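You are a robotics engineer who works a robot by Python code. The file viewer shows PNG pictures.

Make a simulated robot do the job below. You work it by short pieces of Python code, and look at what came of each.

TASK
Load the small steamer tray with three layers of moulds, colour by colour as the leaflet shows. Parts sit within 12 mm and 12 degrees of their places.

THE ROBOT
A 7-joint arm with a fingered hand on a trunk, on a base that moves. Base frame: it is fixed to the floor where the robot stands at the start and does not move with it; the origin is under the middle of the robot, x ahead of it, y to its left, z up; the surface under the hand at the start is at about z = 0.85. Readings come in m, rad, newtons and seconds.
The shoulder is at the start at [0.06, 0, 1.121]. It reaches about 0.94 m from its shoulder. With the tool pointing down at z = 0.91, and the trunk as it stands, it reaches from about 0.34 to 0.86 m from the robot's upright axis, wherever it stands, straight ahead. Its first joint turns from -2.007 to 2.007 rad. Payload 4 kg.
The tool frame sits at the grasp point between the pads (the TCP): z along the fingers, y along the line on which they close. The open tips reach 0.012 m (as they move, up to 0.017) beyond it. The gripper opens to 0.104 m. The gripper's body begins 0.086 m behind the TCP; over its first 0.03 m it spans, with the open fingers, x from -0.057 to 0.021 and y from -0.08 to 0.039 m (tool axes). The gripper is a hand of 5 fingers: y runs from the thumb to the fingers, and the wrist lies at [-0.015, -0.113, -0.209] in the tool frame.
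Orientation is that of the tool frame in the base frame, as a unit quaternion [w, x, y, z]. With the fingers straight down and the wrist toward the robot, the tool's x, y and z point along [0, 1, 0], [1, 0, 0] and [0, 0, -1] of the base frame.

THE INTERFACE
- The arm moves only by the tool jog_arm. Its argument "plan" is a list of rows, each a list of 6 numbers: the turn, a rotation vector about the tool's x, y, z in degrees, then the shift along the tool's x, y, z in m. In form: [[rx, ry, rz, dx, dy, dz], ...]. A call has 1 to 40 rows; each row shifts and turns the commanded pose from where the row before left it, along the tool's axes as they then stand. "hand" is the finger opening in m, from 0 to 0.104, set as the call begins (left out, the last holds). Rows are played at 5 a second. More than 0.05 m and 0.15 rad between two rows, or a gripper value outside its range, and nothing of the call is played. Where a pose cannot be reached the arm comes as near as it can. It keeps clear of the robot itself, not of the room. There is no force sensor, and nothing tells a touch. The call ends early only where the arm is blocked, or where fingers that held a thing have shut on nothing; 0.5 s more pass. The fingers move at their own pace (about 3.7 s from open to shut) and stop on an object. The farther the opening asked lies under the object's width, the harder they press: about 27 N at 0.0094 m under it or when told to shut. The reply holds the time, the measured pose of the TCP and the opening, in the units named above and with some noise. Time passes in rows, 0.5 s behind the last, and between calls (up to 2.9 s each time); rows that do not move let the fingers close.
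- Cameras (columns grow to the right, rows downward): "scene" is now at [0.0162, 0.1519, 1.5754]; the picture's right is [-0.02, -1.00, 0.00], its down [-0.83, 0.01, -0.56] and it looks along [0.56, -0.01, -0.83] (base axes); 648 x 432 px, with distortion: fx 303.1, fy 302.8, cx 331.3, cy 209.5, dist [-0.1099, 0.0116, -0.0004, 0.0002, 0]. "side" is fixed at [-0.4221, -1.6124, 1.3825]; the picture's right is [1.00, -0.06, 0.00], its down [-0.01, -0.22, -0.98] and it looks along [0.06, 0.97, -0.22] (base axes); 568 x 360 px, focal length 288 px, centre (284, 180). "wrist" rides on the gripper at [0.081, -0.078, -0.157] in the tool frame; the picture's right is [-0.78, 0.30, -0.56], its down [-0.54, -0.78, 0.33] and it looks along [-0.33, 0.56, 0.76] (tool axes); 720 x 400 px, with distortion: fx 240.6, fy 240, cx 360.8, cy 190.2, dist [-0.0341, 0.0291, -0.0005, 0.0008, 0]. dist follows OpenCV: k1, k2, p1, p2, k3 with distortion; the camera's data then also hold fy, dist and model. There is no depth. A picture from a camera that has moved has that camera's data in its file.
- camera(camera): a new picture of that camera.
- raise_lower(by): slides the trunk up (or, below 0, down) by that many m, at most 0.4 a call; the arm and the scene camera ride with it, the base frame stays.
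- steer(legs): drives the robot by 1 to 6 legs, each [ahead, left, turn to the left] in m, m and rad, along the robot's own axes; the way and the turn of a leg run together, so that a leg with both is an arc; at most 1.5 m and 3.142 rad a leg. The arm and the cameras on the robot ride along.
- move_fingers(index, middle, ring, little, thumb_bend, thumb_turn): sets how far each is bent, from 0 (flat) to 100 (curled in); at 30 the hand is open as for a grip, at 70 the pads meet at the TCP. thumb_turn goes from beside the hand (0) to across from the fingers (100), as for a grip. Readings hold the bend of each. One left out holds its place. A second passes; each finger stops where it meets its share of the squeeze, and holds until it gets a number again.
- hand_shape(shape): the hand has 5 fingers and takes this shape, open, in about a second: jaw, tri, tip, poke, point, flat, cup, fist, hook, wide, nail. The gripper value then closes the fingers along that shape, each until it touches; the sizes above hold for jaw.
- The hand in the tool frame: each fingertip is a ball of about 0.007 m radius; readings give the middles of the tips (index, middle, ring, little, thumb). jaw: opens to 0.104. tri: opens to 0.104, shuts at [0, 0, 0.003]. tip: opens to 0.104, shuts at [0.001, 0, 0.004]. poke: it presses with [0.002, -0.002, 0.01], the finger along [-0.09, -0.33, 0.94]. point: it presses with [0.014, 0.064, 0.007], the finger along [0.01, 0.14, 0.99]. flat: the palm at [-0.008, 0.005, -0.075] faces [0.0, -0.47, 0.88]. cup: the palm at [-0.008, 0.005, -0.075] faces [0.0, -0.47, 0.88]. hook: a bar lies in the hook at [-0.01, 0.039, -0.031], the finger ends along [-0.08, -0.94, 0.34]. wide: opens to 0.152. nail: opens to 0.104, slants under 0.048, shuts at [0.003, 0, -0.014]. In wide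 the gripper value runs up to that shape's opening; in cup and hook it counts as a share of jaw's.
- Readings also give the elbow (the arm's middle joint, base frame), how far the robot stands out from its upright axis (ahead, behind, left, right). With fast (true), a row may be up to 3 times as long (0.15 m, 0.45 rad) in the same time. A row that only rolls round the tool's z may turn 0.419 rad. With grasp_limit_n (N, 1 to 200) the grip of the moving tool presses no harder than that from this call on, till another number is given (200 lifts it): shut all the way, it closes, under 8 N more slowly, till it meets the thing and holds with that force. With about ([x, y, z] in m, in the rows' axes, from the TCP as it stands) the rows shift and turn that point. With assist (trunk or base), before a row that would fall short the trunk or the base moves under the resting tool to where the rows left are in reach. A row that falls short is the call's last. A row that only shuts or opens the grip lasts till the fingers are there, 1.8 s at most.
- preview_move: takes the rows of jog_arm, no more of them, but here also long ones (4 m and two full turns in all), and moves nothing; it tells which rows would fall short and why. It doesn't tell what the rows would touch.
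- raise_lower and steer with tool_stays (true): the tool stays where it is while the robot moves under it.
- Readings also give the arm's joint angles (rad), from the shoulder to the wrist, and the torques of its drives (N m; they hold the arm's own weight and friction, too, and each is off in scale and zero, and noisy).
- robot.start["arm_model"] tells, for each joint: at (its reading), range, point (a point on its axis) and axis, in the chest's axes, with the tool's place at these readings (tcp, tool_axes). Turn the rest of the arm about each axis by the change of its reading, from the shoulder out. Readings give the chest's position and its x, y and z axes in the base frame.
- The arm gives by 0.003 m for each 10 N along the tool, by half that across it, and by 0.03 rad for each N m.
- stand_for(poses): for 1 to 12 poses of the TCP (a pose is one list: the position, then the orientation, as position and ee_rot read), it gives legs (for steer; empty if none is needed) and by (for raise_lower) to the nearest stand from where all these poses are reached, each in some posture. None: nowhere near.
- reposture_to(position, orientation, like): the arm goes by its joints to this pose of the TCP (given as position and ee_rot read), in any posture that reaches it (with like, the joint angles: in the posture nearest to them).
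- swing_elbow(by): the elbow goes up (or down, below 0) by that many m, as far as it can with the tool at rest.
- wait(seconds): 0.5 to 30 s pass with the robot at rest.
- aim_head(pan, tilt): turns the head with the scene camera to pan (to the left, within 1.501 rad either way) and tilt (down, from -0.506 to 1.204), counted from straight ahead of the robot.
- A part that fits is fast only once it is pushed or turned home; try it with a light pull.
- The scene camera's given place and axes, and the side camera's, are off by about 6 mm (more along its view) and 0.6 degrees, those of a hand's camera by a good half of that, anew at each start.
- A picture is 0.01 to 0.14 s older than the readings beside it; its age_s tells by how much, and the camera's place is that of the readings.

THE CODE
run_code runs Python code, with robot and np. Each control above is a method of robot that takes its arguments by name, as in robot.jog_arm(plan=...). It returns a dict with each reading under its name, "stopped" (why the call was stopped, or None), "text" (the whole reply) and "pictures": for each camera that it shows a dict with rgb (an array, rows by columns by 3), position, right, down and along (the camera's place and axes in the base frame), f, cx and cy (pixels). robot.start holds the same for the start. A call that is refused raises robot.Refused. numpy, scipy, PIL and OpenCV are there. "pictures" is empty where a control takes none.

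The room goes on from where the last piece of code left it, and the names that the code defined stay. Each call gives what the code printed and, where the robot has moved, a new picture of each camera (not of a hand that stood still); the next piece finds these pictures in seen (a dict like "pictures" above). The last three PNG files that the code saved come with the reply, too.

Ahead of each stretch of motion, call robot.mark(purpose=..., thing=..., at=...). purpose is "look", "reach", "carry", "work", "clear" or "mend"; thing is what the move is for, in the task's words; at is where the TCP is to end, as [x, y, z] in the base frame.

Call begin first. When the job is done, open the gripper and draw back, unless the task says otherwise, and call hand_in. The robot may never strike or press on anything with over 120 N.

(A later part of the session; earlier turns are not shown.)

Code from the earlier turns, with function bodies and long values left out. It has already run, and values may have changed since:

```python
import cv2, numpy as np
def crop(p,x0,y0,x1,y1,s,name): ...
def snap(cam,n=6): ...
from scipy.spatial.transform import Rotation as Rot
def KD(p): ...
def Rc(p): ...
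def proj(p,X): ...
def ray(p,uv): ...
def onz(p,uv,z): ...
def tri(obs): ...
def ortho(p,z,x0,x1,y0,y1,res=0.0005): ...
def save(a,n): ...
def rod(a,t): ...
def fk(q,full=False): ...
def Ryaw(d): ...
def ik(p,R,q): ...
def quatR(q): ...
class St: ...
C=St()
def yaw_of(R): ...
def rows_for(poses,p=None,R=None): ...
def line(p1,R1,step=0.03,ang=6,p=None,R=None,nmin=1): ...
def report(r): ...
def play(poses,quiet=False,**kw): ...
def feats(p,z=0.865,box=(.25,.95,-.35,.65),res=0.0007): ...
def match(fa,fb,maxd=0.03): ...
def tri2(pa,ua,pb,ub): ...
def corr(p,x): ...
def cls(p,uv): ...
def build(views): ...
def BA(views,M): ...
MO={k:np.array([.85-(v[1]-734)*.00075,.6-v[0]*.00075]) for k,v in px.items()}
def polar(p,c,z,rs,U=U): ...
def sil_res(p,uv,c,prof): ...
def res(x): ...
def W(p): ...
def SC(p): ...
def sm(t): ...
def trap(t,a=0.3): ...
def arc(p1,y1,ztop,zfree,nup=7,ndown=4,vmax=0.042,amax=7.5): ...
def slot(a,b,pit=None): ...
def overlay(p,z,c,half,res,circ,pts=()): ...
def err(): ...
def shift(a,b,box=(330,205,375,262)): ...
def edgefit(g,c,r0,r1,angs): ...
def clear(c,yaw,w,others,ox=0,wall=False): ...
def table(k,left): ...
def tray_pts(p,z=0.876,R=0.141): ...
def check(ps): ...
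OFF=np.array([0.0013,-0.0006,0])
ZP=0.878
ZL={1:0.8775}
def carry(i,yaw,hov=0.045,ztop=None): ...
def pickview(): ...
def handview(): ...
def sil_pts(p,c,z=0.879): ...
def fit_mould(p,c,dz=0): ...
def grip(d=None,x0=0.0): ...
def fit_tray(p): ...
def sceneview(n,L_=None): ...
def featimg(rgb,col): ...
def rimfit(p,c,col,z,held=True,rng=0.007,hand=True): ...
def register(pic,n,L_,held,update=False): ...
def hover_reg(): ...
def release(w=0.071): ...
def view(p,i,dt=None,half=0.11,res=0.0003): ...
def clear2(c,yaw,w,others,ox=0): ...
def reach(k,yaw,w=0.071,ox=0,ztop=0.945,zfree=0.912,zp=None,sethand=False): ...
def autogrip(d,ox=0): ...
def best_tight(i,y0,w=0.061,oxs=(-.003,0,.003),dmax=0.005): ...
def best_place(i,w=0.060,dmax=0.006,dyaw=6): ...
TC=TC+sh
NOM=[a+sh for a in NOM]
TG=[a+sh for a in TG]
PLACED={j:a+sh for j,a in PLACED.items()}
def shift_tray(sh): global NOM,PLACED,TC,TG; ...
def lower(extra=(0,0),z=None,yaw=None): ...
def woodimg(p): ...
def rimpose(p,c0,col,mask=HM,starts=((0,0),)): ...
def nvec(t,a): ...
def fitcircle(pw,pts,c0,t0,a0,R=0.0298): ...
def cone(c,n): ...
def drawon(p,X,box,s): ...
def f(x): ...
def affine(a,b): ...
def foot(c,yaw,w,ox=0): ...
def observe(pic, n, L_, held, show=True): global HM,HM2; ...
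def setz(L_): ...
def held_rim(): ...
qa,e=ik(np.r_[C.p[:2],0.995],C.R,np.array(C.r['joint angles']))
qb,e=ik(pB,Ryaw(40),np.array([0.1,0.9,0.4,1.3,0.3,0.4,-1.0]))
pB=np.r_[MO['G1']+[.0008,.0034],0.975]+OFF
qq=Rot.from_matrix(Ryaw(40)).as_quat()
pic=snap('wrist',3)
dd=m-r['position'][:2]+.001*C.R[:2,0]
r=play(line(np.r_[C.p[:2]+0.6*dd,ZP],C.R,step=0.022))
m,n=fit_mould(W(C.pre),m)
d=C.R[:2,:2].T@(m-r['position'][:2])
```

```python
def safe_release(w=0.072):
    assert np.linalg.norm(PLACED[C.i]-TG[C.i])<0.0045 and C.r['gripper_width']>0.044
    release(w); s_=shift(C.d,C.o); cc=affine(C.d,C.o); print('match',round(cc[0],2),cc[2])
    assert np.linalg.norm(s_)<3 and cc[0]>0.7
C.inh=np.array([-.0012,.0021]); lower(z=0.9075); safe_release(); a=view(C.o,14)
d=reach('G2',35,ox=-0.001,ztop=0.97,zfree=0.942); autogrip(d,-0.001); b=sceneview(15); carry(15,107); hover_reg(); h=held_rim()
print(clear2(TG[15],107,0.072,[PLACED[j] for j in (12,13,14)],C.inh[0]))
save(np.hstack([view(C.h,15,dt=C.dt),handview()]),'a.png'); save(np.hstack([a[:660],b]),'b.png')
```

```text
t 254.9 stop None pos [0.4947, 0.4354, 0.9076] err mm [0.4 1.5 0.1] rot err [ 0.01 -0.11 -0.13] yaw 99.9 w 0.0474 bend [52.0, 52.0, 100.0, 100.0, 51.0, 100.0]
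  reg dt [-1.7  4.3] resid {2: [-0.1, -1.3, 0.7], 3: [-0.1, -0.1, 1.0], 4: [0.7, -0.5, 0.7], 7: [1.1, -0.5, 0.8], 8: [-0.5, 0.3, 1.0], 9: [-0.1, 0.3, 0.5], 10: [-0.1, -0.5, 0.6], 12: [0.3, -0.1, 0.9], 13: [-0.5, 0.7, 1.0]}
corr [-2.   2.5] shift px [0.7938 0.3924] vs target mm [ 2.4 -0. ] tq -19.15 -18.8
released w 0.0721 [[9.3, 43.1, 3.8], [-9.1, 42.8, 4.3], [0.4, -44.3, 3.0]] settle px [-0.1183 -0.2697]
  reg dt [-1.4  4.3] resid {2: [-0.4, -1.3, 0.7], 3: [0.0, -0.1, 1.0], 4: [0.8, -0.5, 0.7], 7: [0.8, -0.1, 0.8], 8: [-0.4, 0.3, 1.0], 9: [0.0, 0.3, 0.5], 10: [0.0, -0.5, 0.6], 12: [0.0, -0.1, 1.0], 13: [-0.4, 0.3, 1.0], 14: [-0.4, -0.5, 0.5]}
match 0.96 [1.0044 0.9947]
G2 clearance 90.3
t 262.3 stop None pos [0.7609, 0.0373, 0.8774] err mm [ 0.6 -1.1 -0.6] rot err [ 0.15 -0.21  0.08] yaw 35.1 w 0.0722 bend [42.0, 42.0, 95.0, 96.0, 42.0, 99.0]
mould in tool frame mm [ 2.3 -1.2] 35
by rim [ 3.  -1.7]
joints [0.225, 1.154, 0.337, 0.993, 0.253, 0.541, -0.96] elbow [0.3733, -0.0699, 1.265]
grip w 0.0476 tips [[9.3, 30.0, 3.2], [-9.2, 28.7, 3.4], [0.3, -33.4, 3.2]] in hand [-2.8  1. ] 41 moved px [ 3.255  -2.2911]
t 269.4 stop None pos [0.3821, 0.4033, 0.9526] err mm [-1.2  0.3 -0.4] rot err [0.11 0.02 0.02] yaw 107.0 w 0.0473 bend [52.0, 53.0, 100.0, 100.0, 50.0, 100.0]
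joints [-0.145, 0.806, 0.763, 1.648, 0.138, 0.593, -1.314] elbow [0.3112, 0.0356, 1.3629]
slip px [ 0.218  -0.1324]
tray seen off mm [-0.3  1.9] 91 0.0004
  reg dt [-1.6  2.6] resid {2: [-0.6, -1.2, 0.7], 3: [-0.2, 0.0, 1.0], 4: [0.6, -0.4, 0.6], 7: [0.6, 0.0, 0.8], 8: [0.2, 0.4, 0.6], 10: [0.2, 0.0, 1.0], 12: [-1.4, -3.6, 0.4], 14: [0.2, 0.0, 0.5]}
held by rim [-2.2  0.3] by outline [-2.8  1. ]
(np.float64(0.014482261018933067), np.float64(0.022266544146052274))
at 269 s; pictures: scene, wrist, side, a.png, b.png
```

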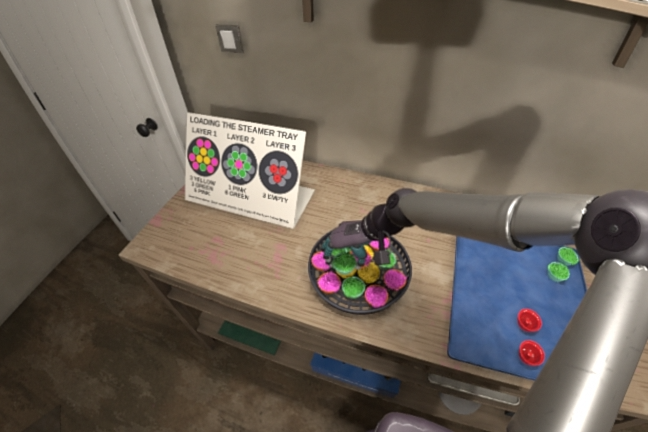

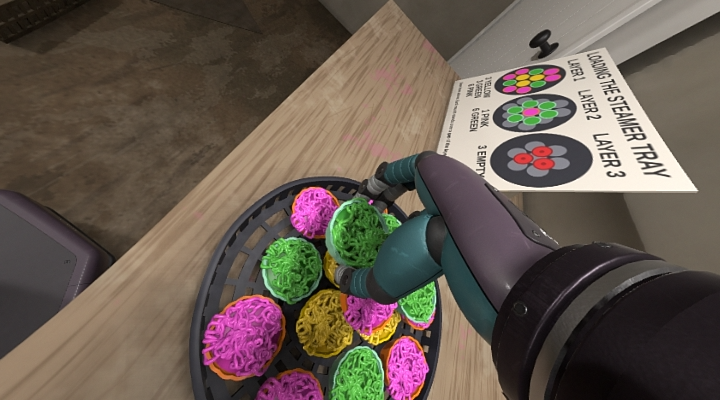

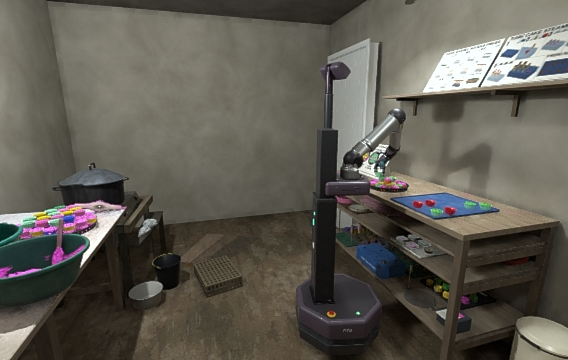

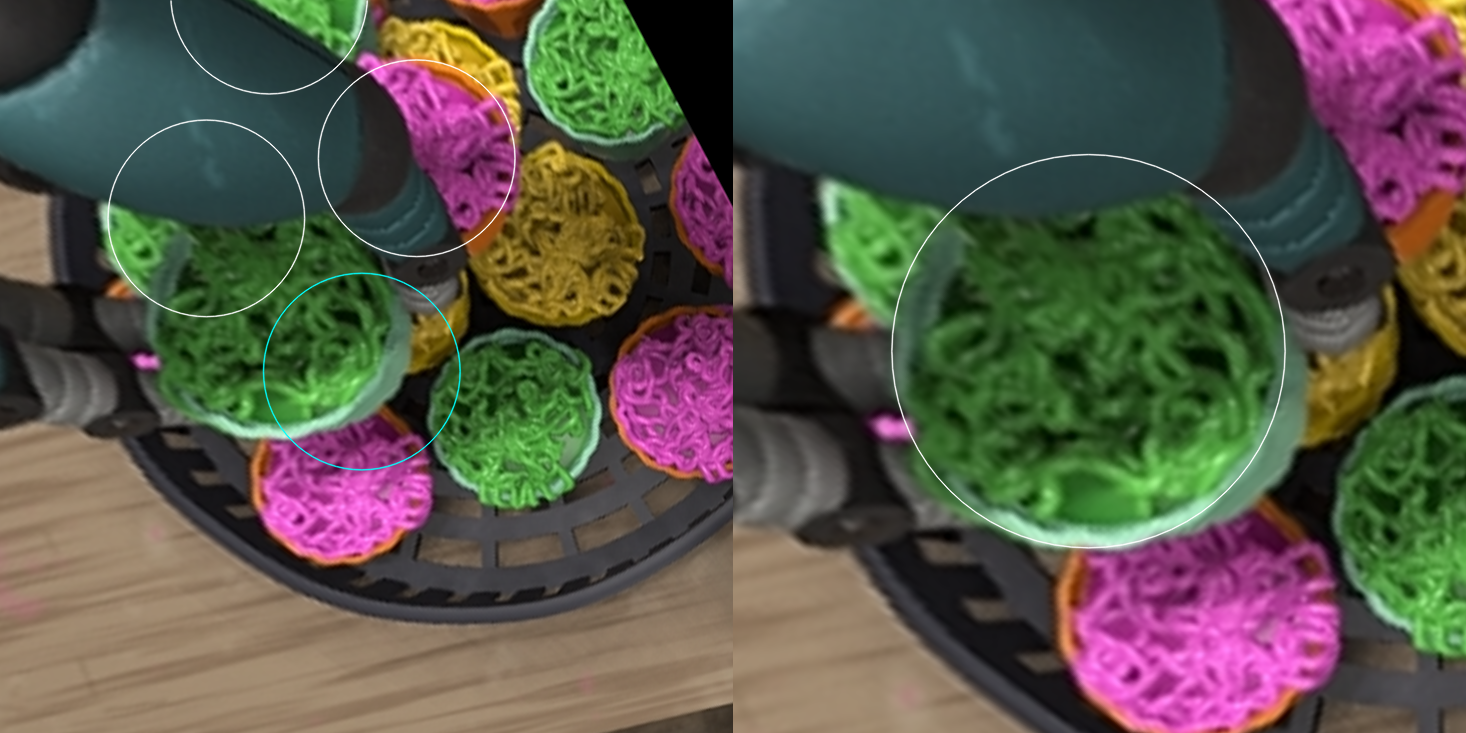

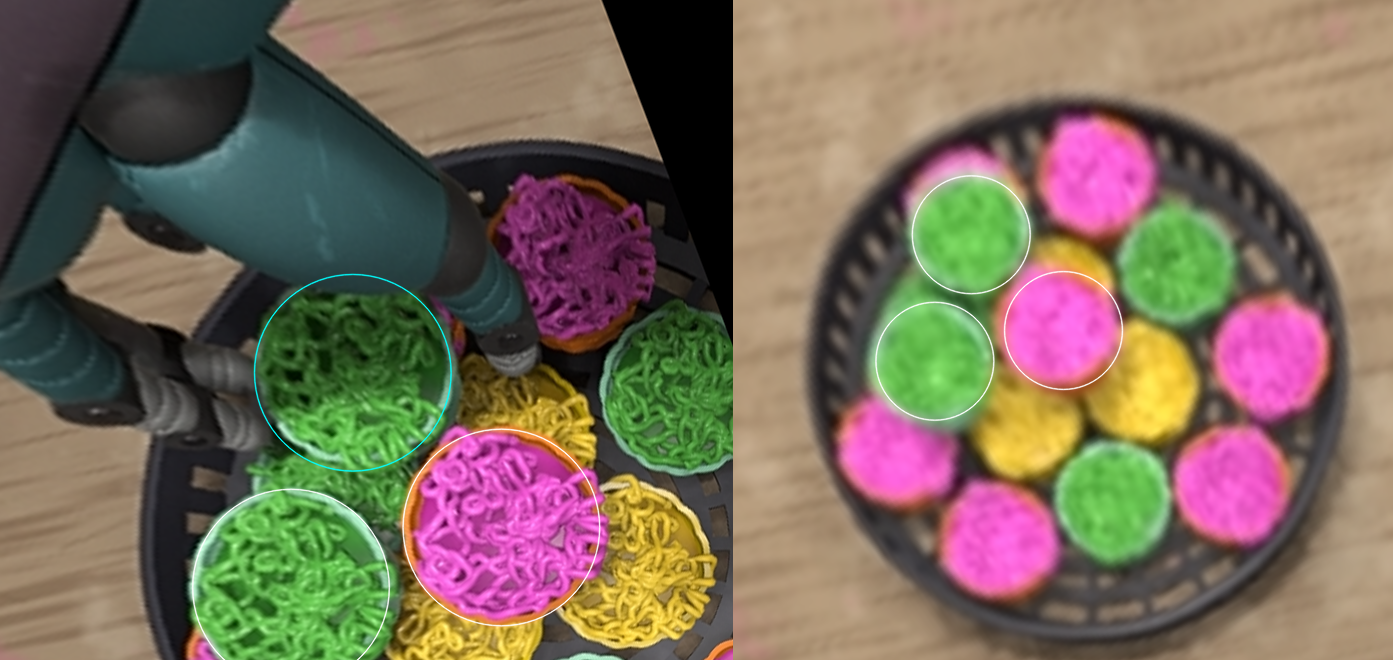

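```python
ZL[2]=0.9084; OFF=np.array([0.0004,-0.0002,0])
C.inh=(h+C.inh)/2; lower(); safe_release(); a=view(C.o,15)
d=reach('G4',33,ox=-0.0005,ztop=0.97,zfree=0.942) if clear(MO['G4'],33,.072,[MO['G3']])>0.008 else None
print([(y,round(1e3*clear(MO['G4'],y,.072,[MO['G3']]),1)) for y in range(-70,50,10)],[(y,round(1e3*clear(MO['G3'],y,.072,[MO['G4']]),1)) for y in range(-70,50,10)])
if d is not None:
    autogrip(d,-0.0005); b=sceneview(16); carry(16,41); hover_reg(); h=held_rim()
    print(clear2(TG[16],41,0.072,[PLACED[j] for j in range(12,16)],C.inh[0]))
    save(np.hstack([view(C.h,16,dt=C.dt),handview()]),'a.png'); save(np.hstack([a[:660],b]),'b.png')
```

```text
t 270.9 stop None pos [0.3825, 0.4055, 0.9091] err mm [0.5 0.3 0.7] rot err [0.11 0.02 0.02] yaw 107.0 w 0.0474 bend [52.0, 53.0, 100.0, 100.0, 51.0, 100.0]
  reg dt [-2.   3.5] resid {2: [-1.0, -0.9, 0.6], 3: [0.2, -0.1, 0.6], 4: [-0.2, -0.1, 0.4], 7: [-1.0, -0.5, 0.6], 8: [0.2, -0.1, 0.5], 10: [0.2, 0.3, 0.8], 12: [0.2, 0.7, 0.6], 14: [-1.0, -0.5, 0.4]}
corr [-1.2  2.3] shift px [-0.4449 -0.2207] vs target mm [ 2.3 -1.9] tq -15.78 -15.79
released w 0.0738 [[9.2, 42.5, 4.5], [-9.1, 43.1, 3.8], [0.0, -43.6, 2.5]] settle px [-1.1054  0.1542]
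  reg dt [-1.9  3.8] resid {2: [-1.1, -1.2, 0.6], 3: [0.1, -0.0, 0.6], 4: [0.1, -0.4, 0.4], 7: [-0.7, -0.4, 0.6], 8: [0.1, 0.4, 0.6], 10: [0.1, -0.0, 0.8], 12: [0.5, 0.4, 0.6], 14: [-0.7, -0.4, 0.4], 15: [-2.7, -0.4, 0.5]}
match 0.94 [1.0011 0.9988]
G4 clearance 12.1
t 279.6 stop None pos [0.7099, -0.1154, 0.8779] err mm [-1.1 -0.6 -0.1] rot err [-0.26  0.01  0.03] yaw 33.0 w 0.0739 bend [42.0, 42.0, 95.0, 96.0, 42.0, 99.0]
mould in tool frame mm [0.  1.4] 38
by rim [0.3 0.7]
joints [0.536, 1.105, 0.407, 1.119, 0.297, 0.593, -1.208] elbow [0.3298, -0.1599, 1.2798]
[(-70, np.float64(18.3)), (-60, np.float64(10.1)), (-50, np.float64(2.5)), (-40, np.float64(-3.7)), (-30, np.float64(-7.3)), (-20, np.float64(-7.4)), (-10, np.float64(-7.9)), (0, np.float64(-8.2)), (10, np.float64(-4.7)), (20, np.float64(1.4)), (30, np.float64(9.1)), (40, np.float64(17.4))] [(-70, np.float64(22.3)), (-60, np.float64(15.0)), (-50, np.float64(8.1)), (-40, np.float64(2.3)), (-30, np.float64(-1.8)), (-20, np.float64(-3.4)), (-10, np.float64(-2.2)), (0, np.float64(1.6)), (10, np.float64(7.2)), (20, np.float64(14.0)), (30, np.float64(21.3)), (40, np.float64(28.8))]
grip w 0.0472 tips [[9.2, 28.8, 4.1], [-9.1, 29.2, 4.6], [-0.7, -34.9, 3.2]] in hand [-0.5  0. ] 39 moved px [ 0.3334 -1.3514]
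t 287.3 stop None pos [0.5104, 0.3714, 0.9524] err mm [-0.6  0.3 -1. ] rot err [-0.15 -0.06 -0.13] yaw 40.9 w 0.0466 bend [52.0, 54.0, 100.0, 100.0, 50.0, 100.0]
joints [-0.674, 0.651, -0.028, 1.665, 0.276, 0.188, -0.311] elbow [0.2264, 0.1321, 1.3997]
slip px [0.5091 0.148 ]
tray seen off mm [2.  1.3] 80 0.0004
  reg dt [-0.5  1.2] resid {2: [-0.1, -0.6, 0.6], 3: [0.3, 1.0, 0.6], 4: [0.3, 0.2, 0.6], 8: [0.7, -0.6, 0.6], 9: [0.3, 0.2, 0.6], 10: [-0.1, 0.2, 0.4], 11: [0.3, -0.2, 0.8], 12: [0.3, 0.2, 1.0], 13: [-0.1, 0.2, 1.0], 14: [-0.5, -0.2, 1.0], 15: [-0.9, -0.6, 1.0]}
held by rim [0.5 2.5] by outline [-0.5  0. ]
(np.float64(0.01402687472247869), np.float64(0.020219897059522852))
at 287 s; pictures: scene, wrist, side, a.png, b.png
```

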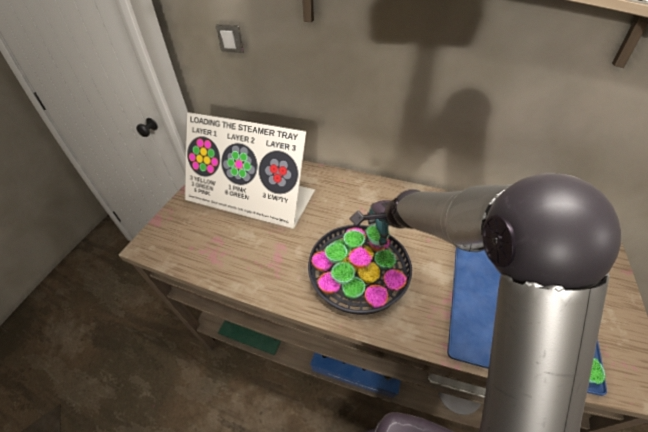

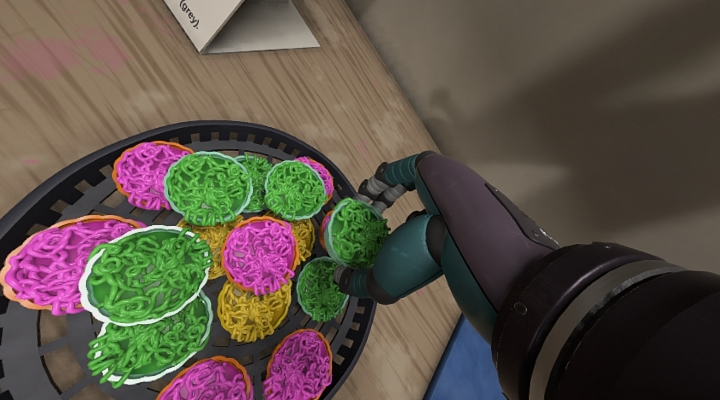

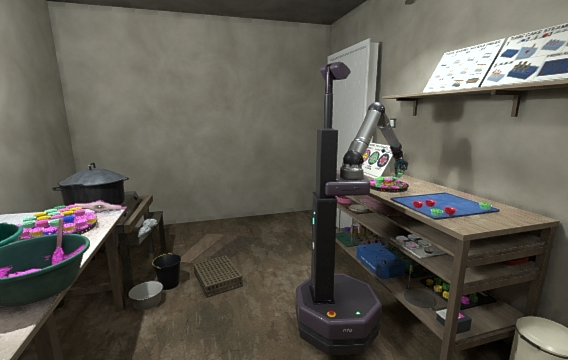

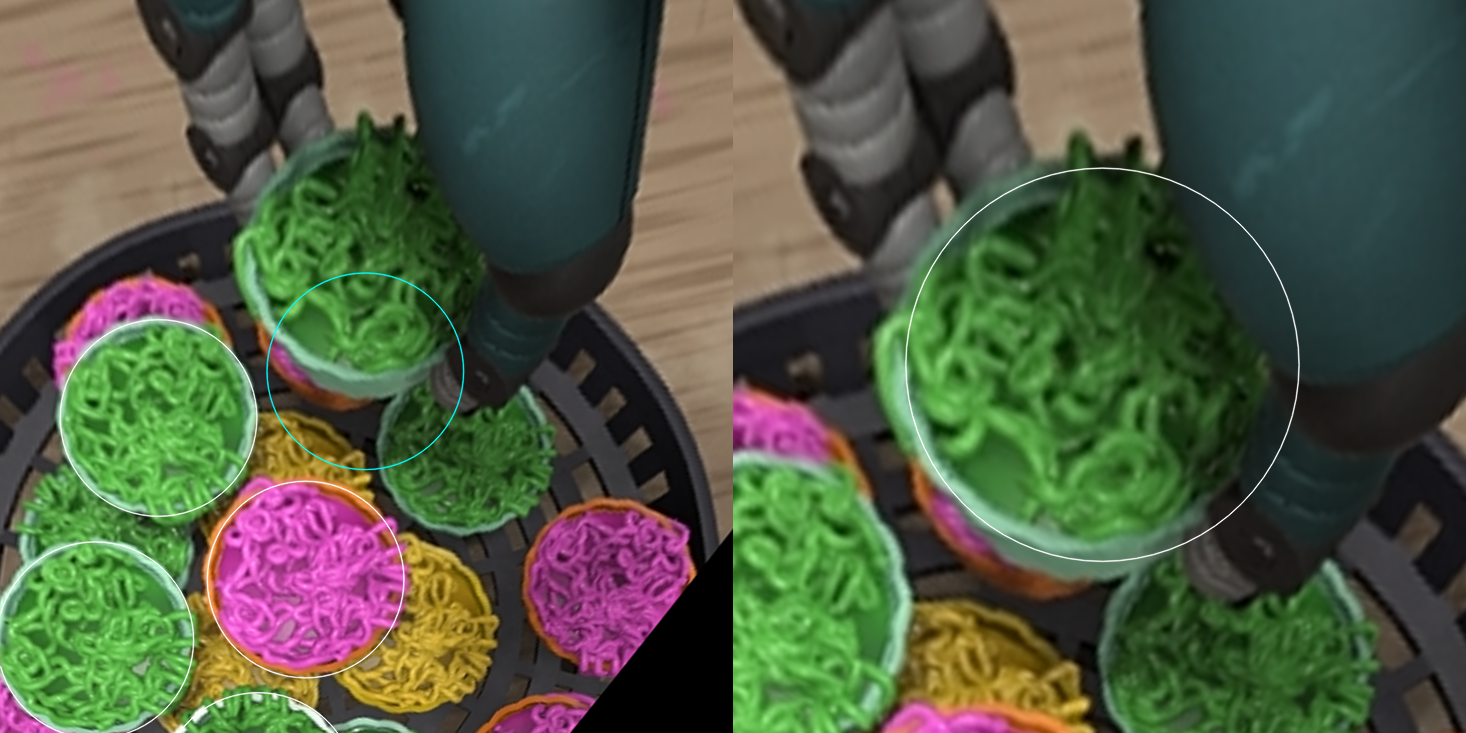

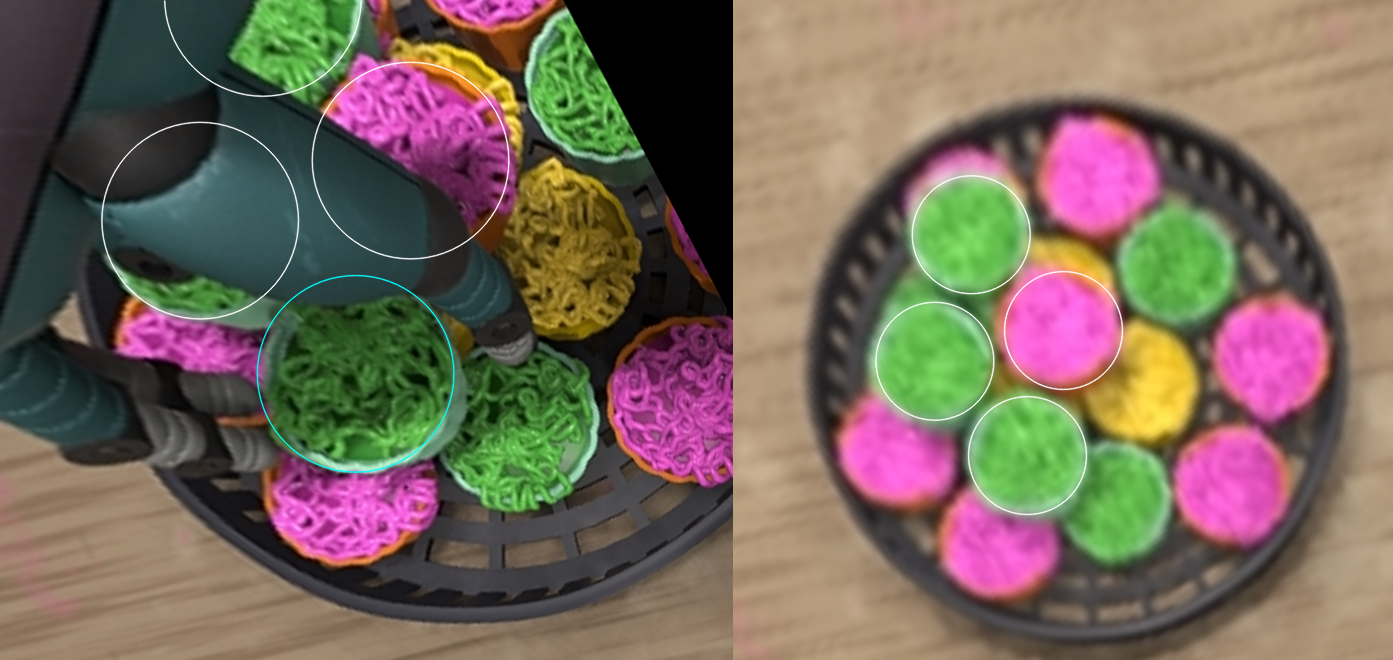

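```python
ZL[2]=0.9079; TG[16]=NOM[16]+[.0035,.0005]; TG[17]=NOM[17]+[-.0032,-.0012]
C.inh=(h+C.inh)/2; lower(); safe_release(); a=view(C.o,16)
d=reach('G3',-18,ox=-0.0005,ztop=0.97,zfree=0.942)
autogrip(d,-0.0005); b=sceneview(17); carry(17,-18); hover_reg(); h=held_rim()
print(clear2(TG[17],-18,0.072,[PLACED[j] for j in range(12,17)],C.inh[0]))
save(np.hstack([view(C.h,17,dt=C.dt),handview()]),'a.png'); save(np.hstack([a[:660],b]),'b.png')
```

```text
t 288.9 stop None pos [0.5092, 0.3712, 0.9085] err mm [-0.6  1.5  0.6] rot err [-0.1   0.05 -0.13] yaw 40.9 w 0.0466 bend [52.0, 54.0, 100.0, 100.0, 50.0, 100.0]
  reg dt [-1.7  0.7] resid {2: [0.3, 0.3, 0.6], 3: [1.1, 1.5, 0.5], 9: [1.1, -0.9, 0.6], 11: [0.3, 1.1, 0.6], 12: [0.3, 0.3, 0.9], 13: [0.3, -0.5, 1.0], 14: [-0.9, -0.5, 0.9], 15: [-0.1, -0.1, 1.0]}
corr [-1.2 -1.4] shift px [-0.0007  0.0116] vs target mm [0.4 1.1] tq -16.7 -16.84
released w 0.0725 [[8.5, 42.9, 4.6], [-8.1, 42.6, 4.3], [-0.2, -44.9, 3.2]] settle px [-0.9043  0.0811]
  reg dt [-1.7  0.8] resid {2: [0.3, 0.2, 0.6], 3: [1.1, 1.0, 0.5], 9: [0.7, -0.6, 0.6], 11: [0.3, 0.6, 0.6], 12: [0.3, 0.2, 1.0], 13: [-0.1, -0.2, 1.0], 14: [-0.5, -0.2, 1.0], 15: [-0.1, -0.2, 1.0], 16: [-1.3, -1.4, 0.5]}
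match 0.94 [1.0059 0.9947]
G3 clearance 171.2
t 297.0 stop None pos [0.7861, -0.1397, 0.8777] err mm [ 0.7 -0.2 -0.3] rot err [0.03 0.16 0.02] yaw -18.0 w 0.0724 bend [42.0, 42.0, 95.0, 96.0, 43.0, 99.0]
mould in tool frame mm [-1.7 -1.4] 48
by rim [-0.9 -2. ]
joints [0.042, 1.173, -0.335, 0.949, 0.412, 0.422, -0.086] elbow [0.384, -0.015, 1.2583]
grip w 0.0477 tips [[7.7, 29.7, 4.7], [-8.8, 28.6, 3.7], [0.5, -34.2, 2.9]] in hand [-2.3  0.5] 39 moved px [ 1.3198 -0.448 ]
t 305.9 stop None pos [0.3991, 0.3442, 0.9517] err mm [ 0.4  0.1 -1.2] rot err [-0.16  0.03  0.02] yaw -18.0 w 0.0468 bend [53.0, 53.0, 100.0, 100.0, 52.0, 100.0]
joints [-1.805, 0.913, -1.107, 1.826, 0.291, 0.607, 1.089] elbow [-0.0064, 0.2678, 1.3365]
slip px [-0.1708 -0.0673]
tray seen off mm [ 0.2 -1.5] 148 0.0006
  reg dt [-1.1 -2. ] resid {3: [0.5, 0.6, 0.5], 4: [0.5, 0.6, 0.5], 8: [0.5, -1.4, 0.7], 9: [0.5, 0.2, 0.7], 12: [0.1, 0.2, 1.0], 13: [0.1, 0.2, 1.0], 14: [0.1, -0.6, 1.0], 15: [-0.7, 0.2, 1.0], 16: [-0.3, -1.0, 1.0]}
held by rim [-3.2  0.3] by outline [-2.3  0.5]
(np.float64(0.01569031387856621), np.float64(0.0314904597421598))
at 306 s; pictures: scene, wrist, side, a.png, b.png
```

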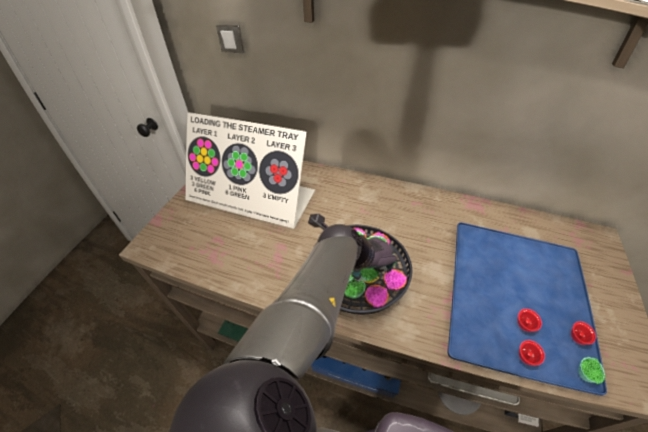

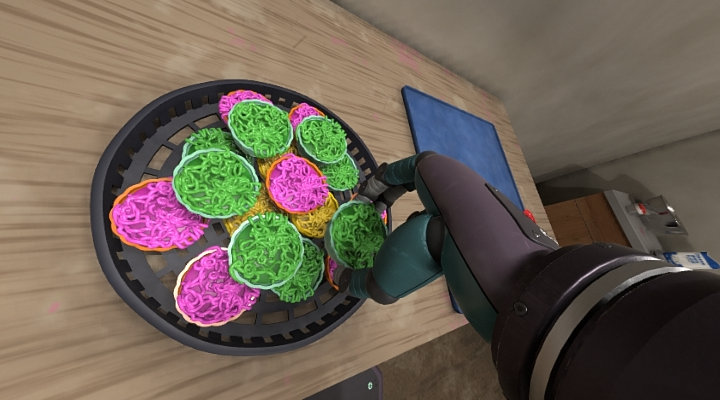

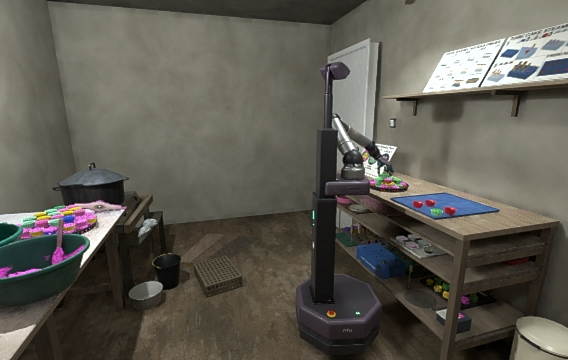

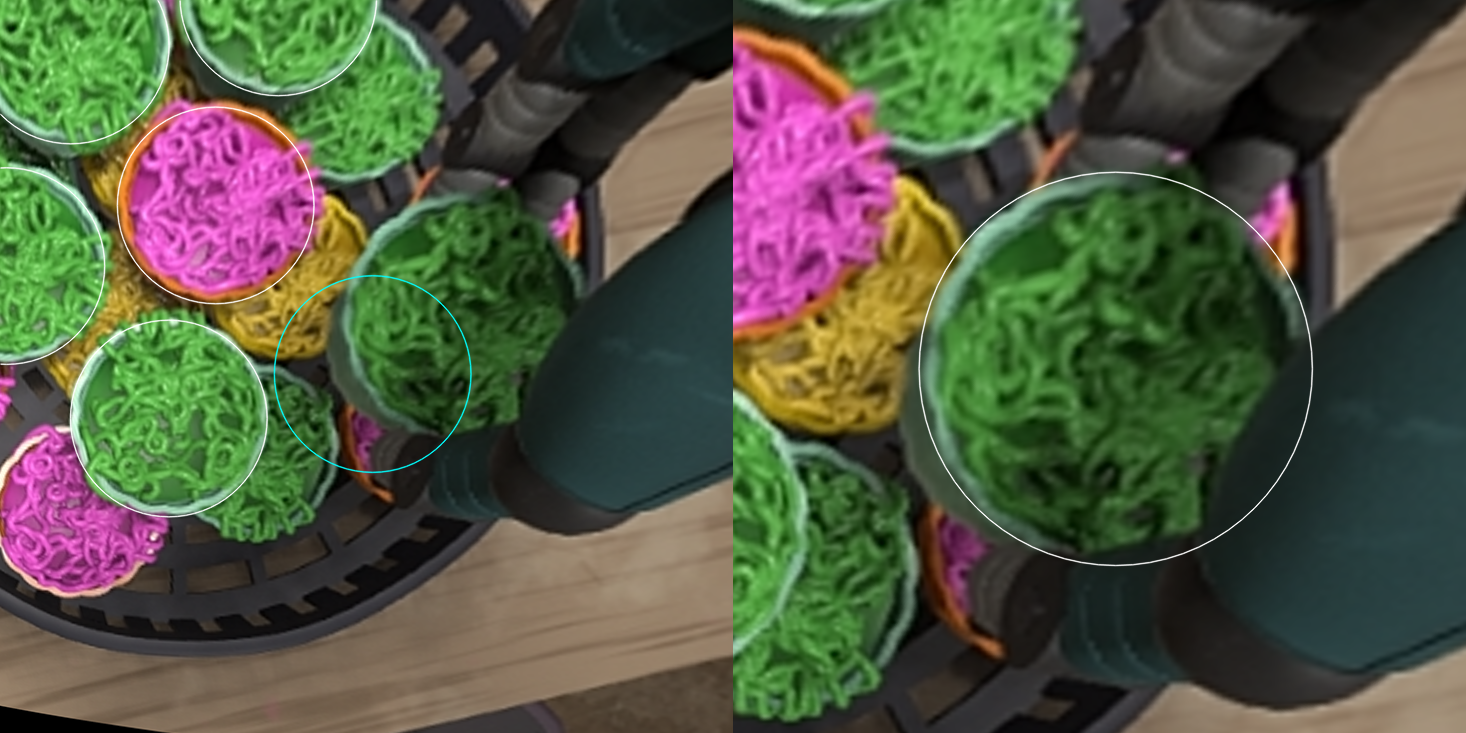

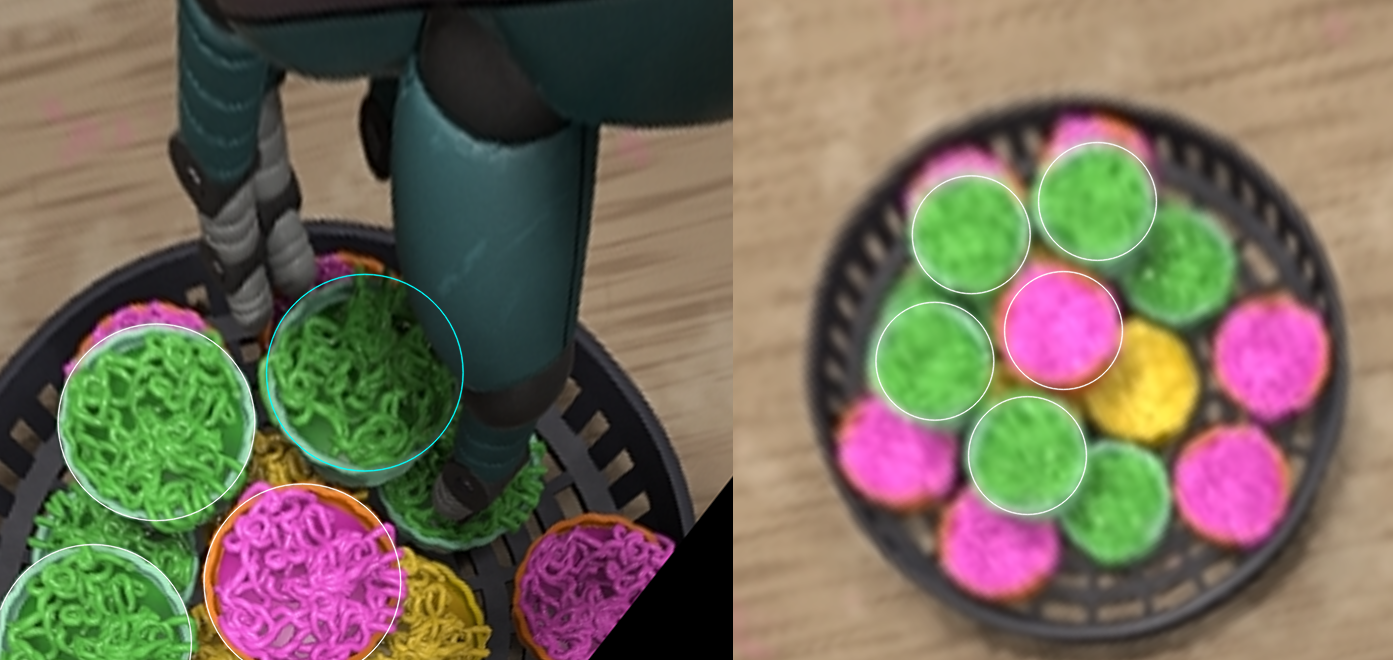

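```python
TG[17]=NOM[17]+[-.0034,-.0018]
C.inh=(h+C.inh)/2; lower(); safe_release(); a=view(C.o,17)
bt=best_tight(18,7,w=0.060,oxs=(0,.002,.004),dmax=0.0055); TG[18]=bt[.002][2]
d=reach('G9',-35,ox=0.0015,ztop=0.97,zfree=0.942)
save(np.hstack([a,pickview()]),'a.png'); save(sceneview(18),'b.png')
print({j:np.round((PLACED[j]-NOM[j])*1e3,1).tolist() for j in PLACED})
```

```text
t 307.5 stop None pos [0.3961, 0.342, 0.9077] err mm [ 0.3 -0.4 -0.2] rot err [-0.16  0.03  0.02] yaw -18.0 w 0.0468 bend [53.0, 53.0, 100.0, 100.0, 52.0, 100.0]
  reg dt [-2.6 -2.3] resid {8: [1.2, -1.5, 0.7], 9: [0.8, -0.3, 0.7], 12: [-0.0, 0.5, 1.0], 13: [-0.0, -0.3, 1.0], 14: [-0.4, -0.3, 1.0], 15: [0.4, 0.1, 0.9], 16: [-0.8, 0.1, 1.0]}
corr [-2.9 -1.7] shift px [-0.0117 -0.0366] vs target mm [0.4 0.2] tq -13.77 -13.51
released w 0.0726 [[8.7, 42.8, 3.8], [-8.7, 42.7, 3.9], [-0.2, -44.0, 3.0]] settle px [-0.8678  0.562 ]
  reg dt [-2.2 -2.3] resid {8: [0.4, -1.5, 0.7], 9: [0.8, -0.3, 0.7], 12: [0.0, 0.1, 1.0], 13: [0.0, 0.1, 1.0], 14: [0.0, 0.1, 1.0], 15: [0.0, 0.1, 1.0], 16: [-0.4, 0.1, 1.0], 17: [-1.6, 1.3, 0.5]}
match 0.92 [1.0295 1.0001]
ox 0 clear 1.6 yaw 5 off [ 2.5 -4.5] gap 8.3
ox 0.002 clear 3.4 yaw 6 off [ 2. -5.] gap 9.0
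ox 0.004 clear 5.1 yaw 6 off [ 2. -5.] gap 9.0
G9 clearance 30.8
t 316.3 stop None pos [0.4558, -0.2236, 0.8779] err mm [-0.3  0.5 -0.1] rot err [ 0.05 -0.1   0.18] yaw -34.8 w 0.0727 bend [42.0, 42.0, 95.0, 96.0, 42.0, 99.0]
mould in tool frame mm [ 0.5 -1.4] 41
by rim [ 1.  -1.9]
joints [0.349, 0.618, -0.208, 2.126, -0.185, -0.243, 0.325] elbow [0.2509, -0.0694, 1.4082]
{0: [0.4, 0.2], 1: [-0.3, -0.2], 2: [1.6, 1.9], 3: [2.0, -2.3], 4: [2.0, 0.0], 5: [-1.3, -1.0], 6: [0.5, 2.5], 7: [3.0, -2.9], 8: [-4.2, -3.7], 9: [-1.0, 5.3], 10: [-5.4, -2.5], 11: [0.8, -5.5], 12: [1.7, 2.0], 13: [-1.1, 2.9], 14: [3.8, 1.0], 15: [-1.0, -1.6], 16: [2.8, 0.5], 17: [-3.6, -1.0]}
at 316 s; pictures: scene, wrist, side, a.png, b.png
```

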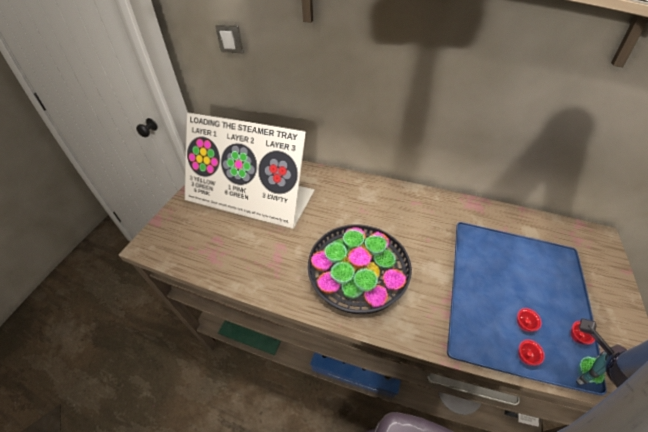

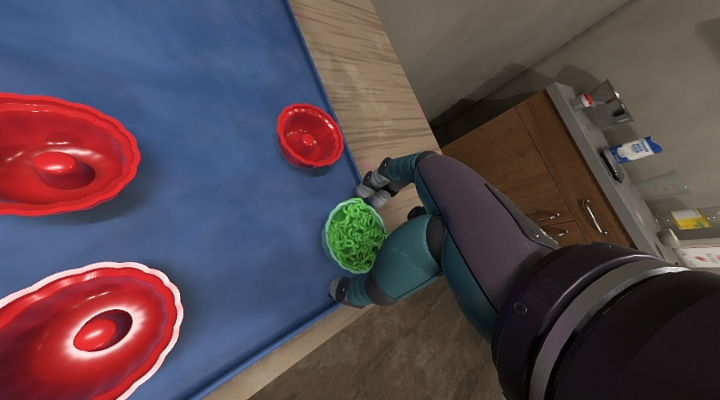

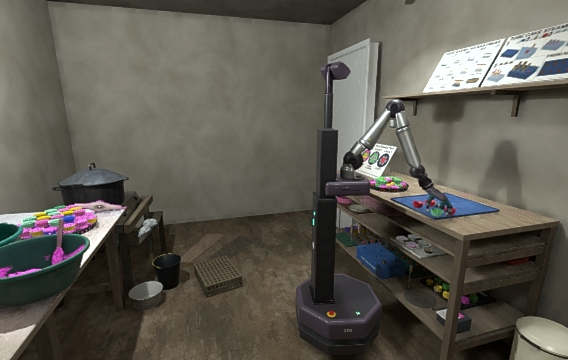

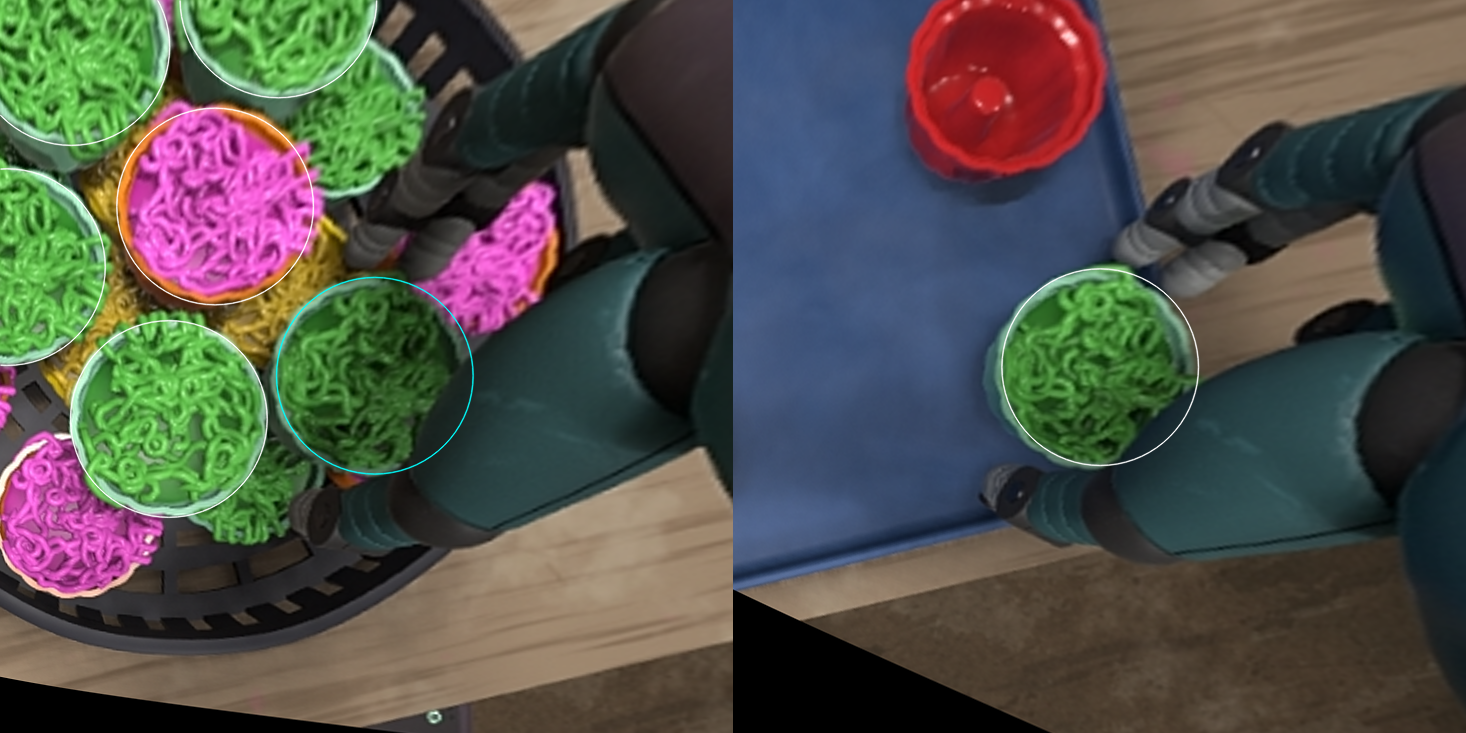

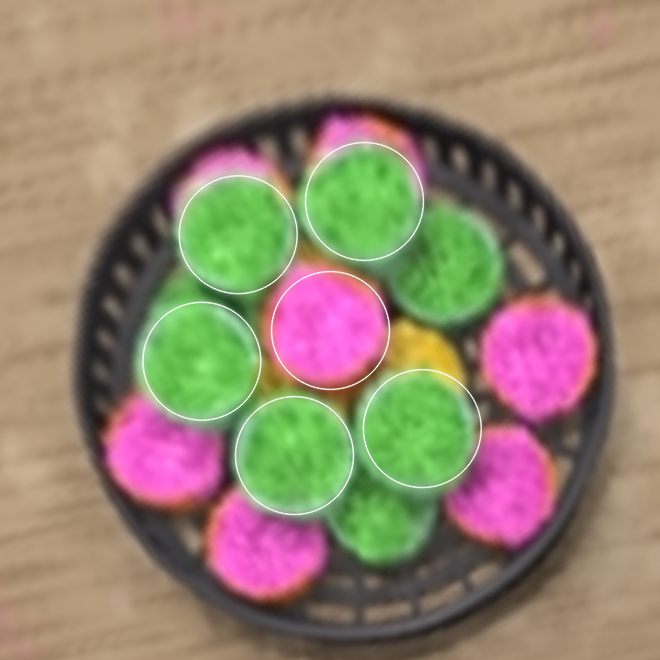

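```python
TG[18]=NOM[18]+[.0018,-.0043]
grip(x0=0.001); carry(18,6); hover_reg(); h=held_rim(); C.inh=(h+C.inh)/2
NOMs=TC.copy(); bp=best_place(18,0.061,dmax=0.005)
save(np.hstack([view(C.h,18,dt=C.dt),handview()]),'a.png')
```

```text
grip w 0.0477 tips [[9.1, 31.2, 4.7], [-9.6, 29.0, 4.0], [0.3, -32.8, 3.2]] in hand [-0.   1.6] 40 moved px [ 1.6132 -2.6594]
t 324.1 stop None pos [0.4629, 0.3221, 0.952] err mm [ 0.1  1.1 -0.9] rot err [-0.09  0.08  0.  ] yaw 6.0 w 0.0469 bend [52.0, 53.0, 100.0, 100.0, 50.0, 100.0]
joints [-1.379, 0.668, -0.754, 1.874, 0.059, 0.243, 0.703] elbow [0.1034, 0.2136, 1.3963]
slip px [-0.2908 -0.6312]
tray seen off mm [ 0.6 -0.2] 91 0.0005
  reg dt [-0.5 -0.8] resid {8: [0.3, -1.0, 0.6], 9: [0.3, 0.6, 0.6], 10: [0.7, 2.6, 0.6], 12: [0.3, -0.2, 1.0], 13: [-0.1, 0.6, 1.0], 14: [0.3, 0.2, 1.0], 15: [-0.9, -0.2, 1.0], 16: [0.3, -0.6, 0.9], 17: [-1.3, 0.6, 1.0]}
held by rim [0.8 1.7] by outline [-0.   1.6]
yaw 6 off [ 2.  -4.5] gap 8.5 clear [ 1.1 33.6]
at 324 s; pictures: scene, wrist, side, a.png
```

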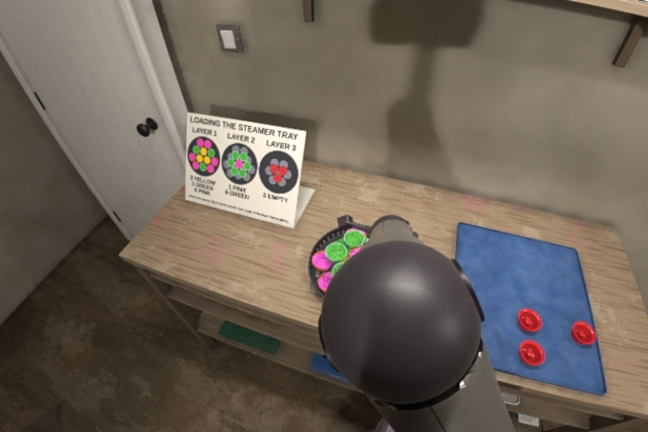

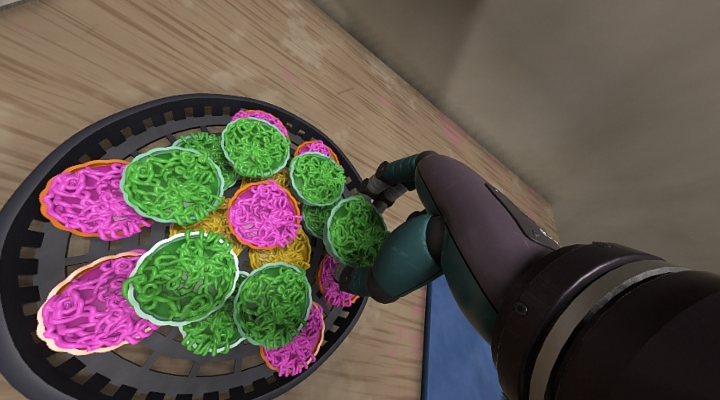

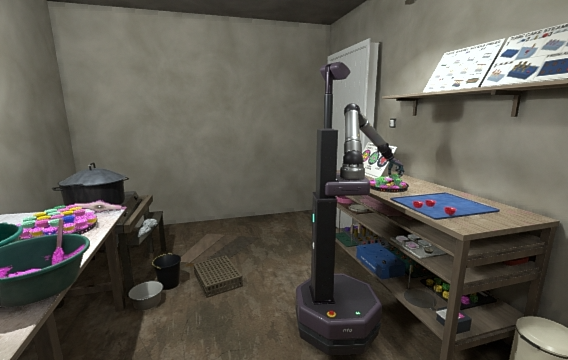

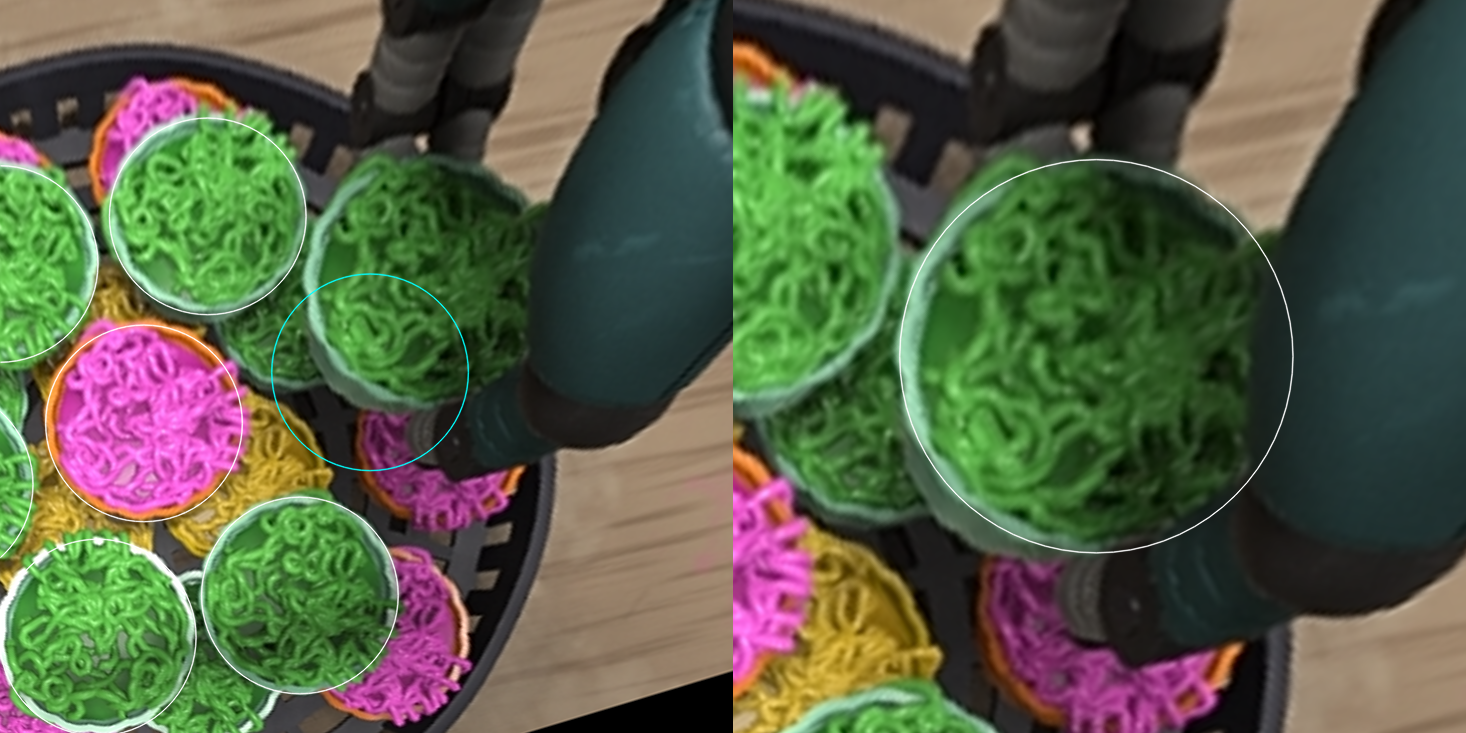

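```python
TG[18]=NOM[18]+[.0018,-.005]
lower(z=0.9078); a=view(C.d,18,half=.075,res=.0002); safe_release(0.061); save(np.hstack([a,view(C.o,18,half=.075,res=.0002)]),'a.png')
```

```text
t 325.8 stop None pos [0.4596, 0.3183, 0.9068] err mm [-1.2  0.1 -1. ] rot err [-0.09  0.08  0.  ] yaw 6.0 w 0.0469 bend [52.0, 53.0, 100.0, 100.0, 51.0, 100.0]
  reg dt [-0.  -0.7] resid {8: [0.2, -1.1, 0.4], 9: [0.2, 0.5, 0.4], 10: [0.2, 0.1, 0.5], 12: [0.2, 0.1, 1.0], 13: [-0.2, 0.5, 1.0], 14: [0.2, 0.1, 1.0], 15: [-0.6, -0.3, 1.0], 16: [0.2, -0.3, 0.9], 17: [-0.6, 0.1, 0.9]}
corr [-2.  -2.9] shift px [-0.3212  0.5793] vs target mm [-2.8 -1.1] tq -13.96 -13.55
released w 0.0622 [[9.7, 37.7, 4.2], [-8.8, 37.4, 4.0], [0.8, -38.9, 2.9]] settle px [-0.1899 -0.0208]
  reg dt [-0.3 -0.3] resid {8: [2.1, -1.5, 0.4], 9: [0.1, 0.5, 0.4], 10: [0.1, 0.1, 0.5], 12: [0.1, -0.3, 1.0], 13: [0.1, 0.5, 1.0], 14: [0.5, 0.1, 1.0], 15: [-0.3, 0.1, 1.0], 16: [0.1, -0.3, 0.9], 17: [-0.7, 0.1, 0.9], 18: [0.9, 0.9, 0.5]}
match 0.95 [1.0078 1.0004]
at 327 s; pictures: scene, wrist, side, a.png
```

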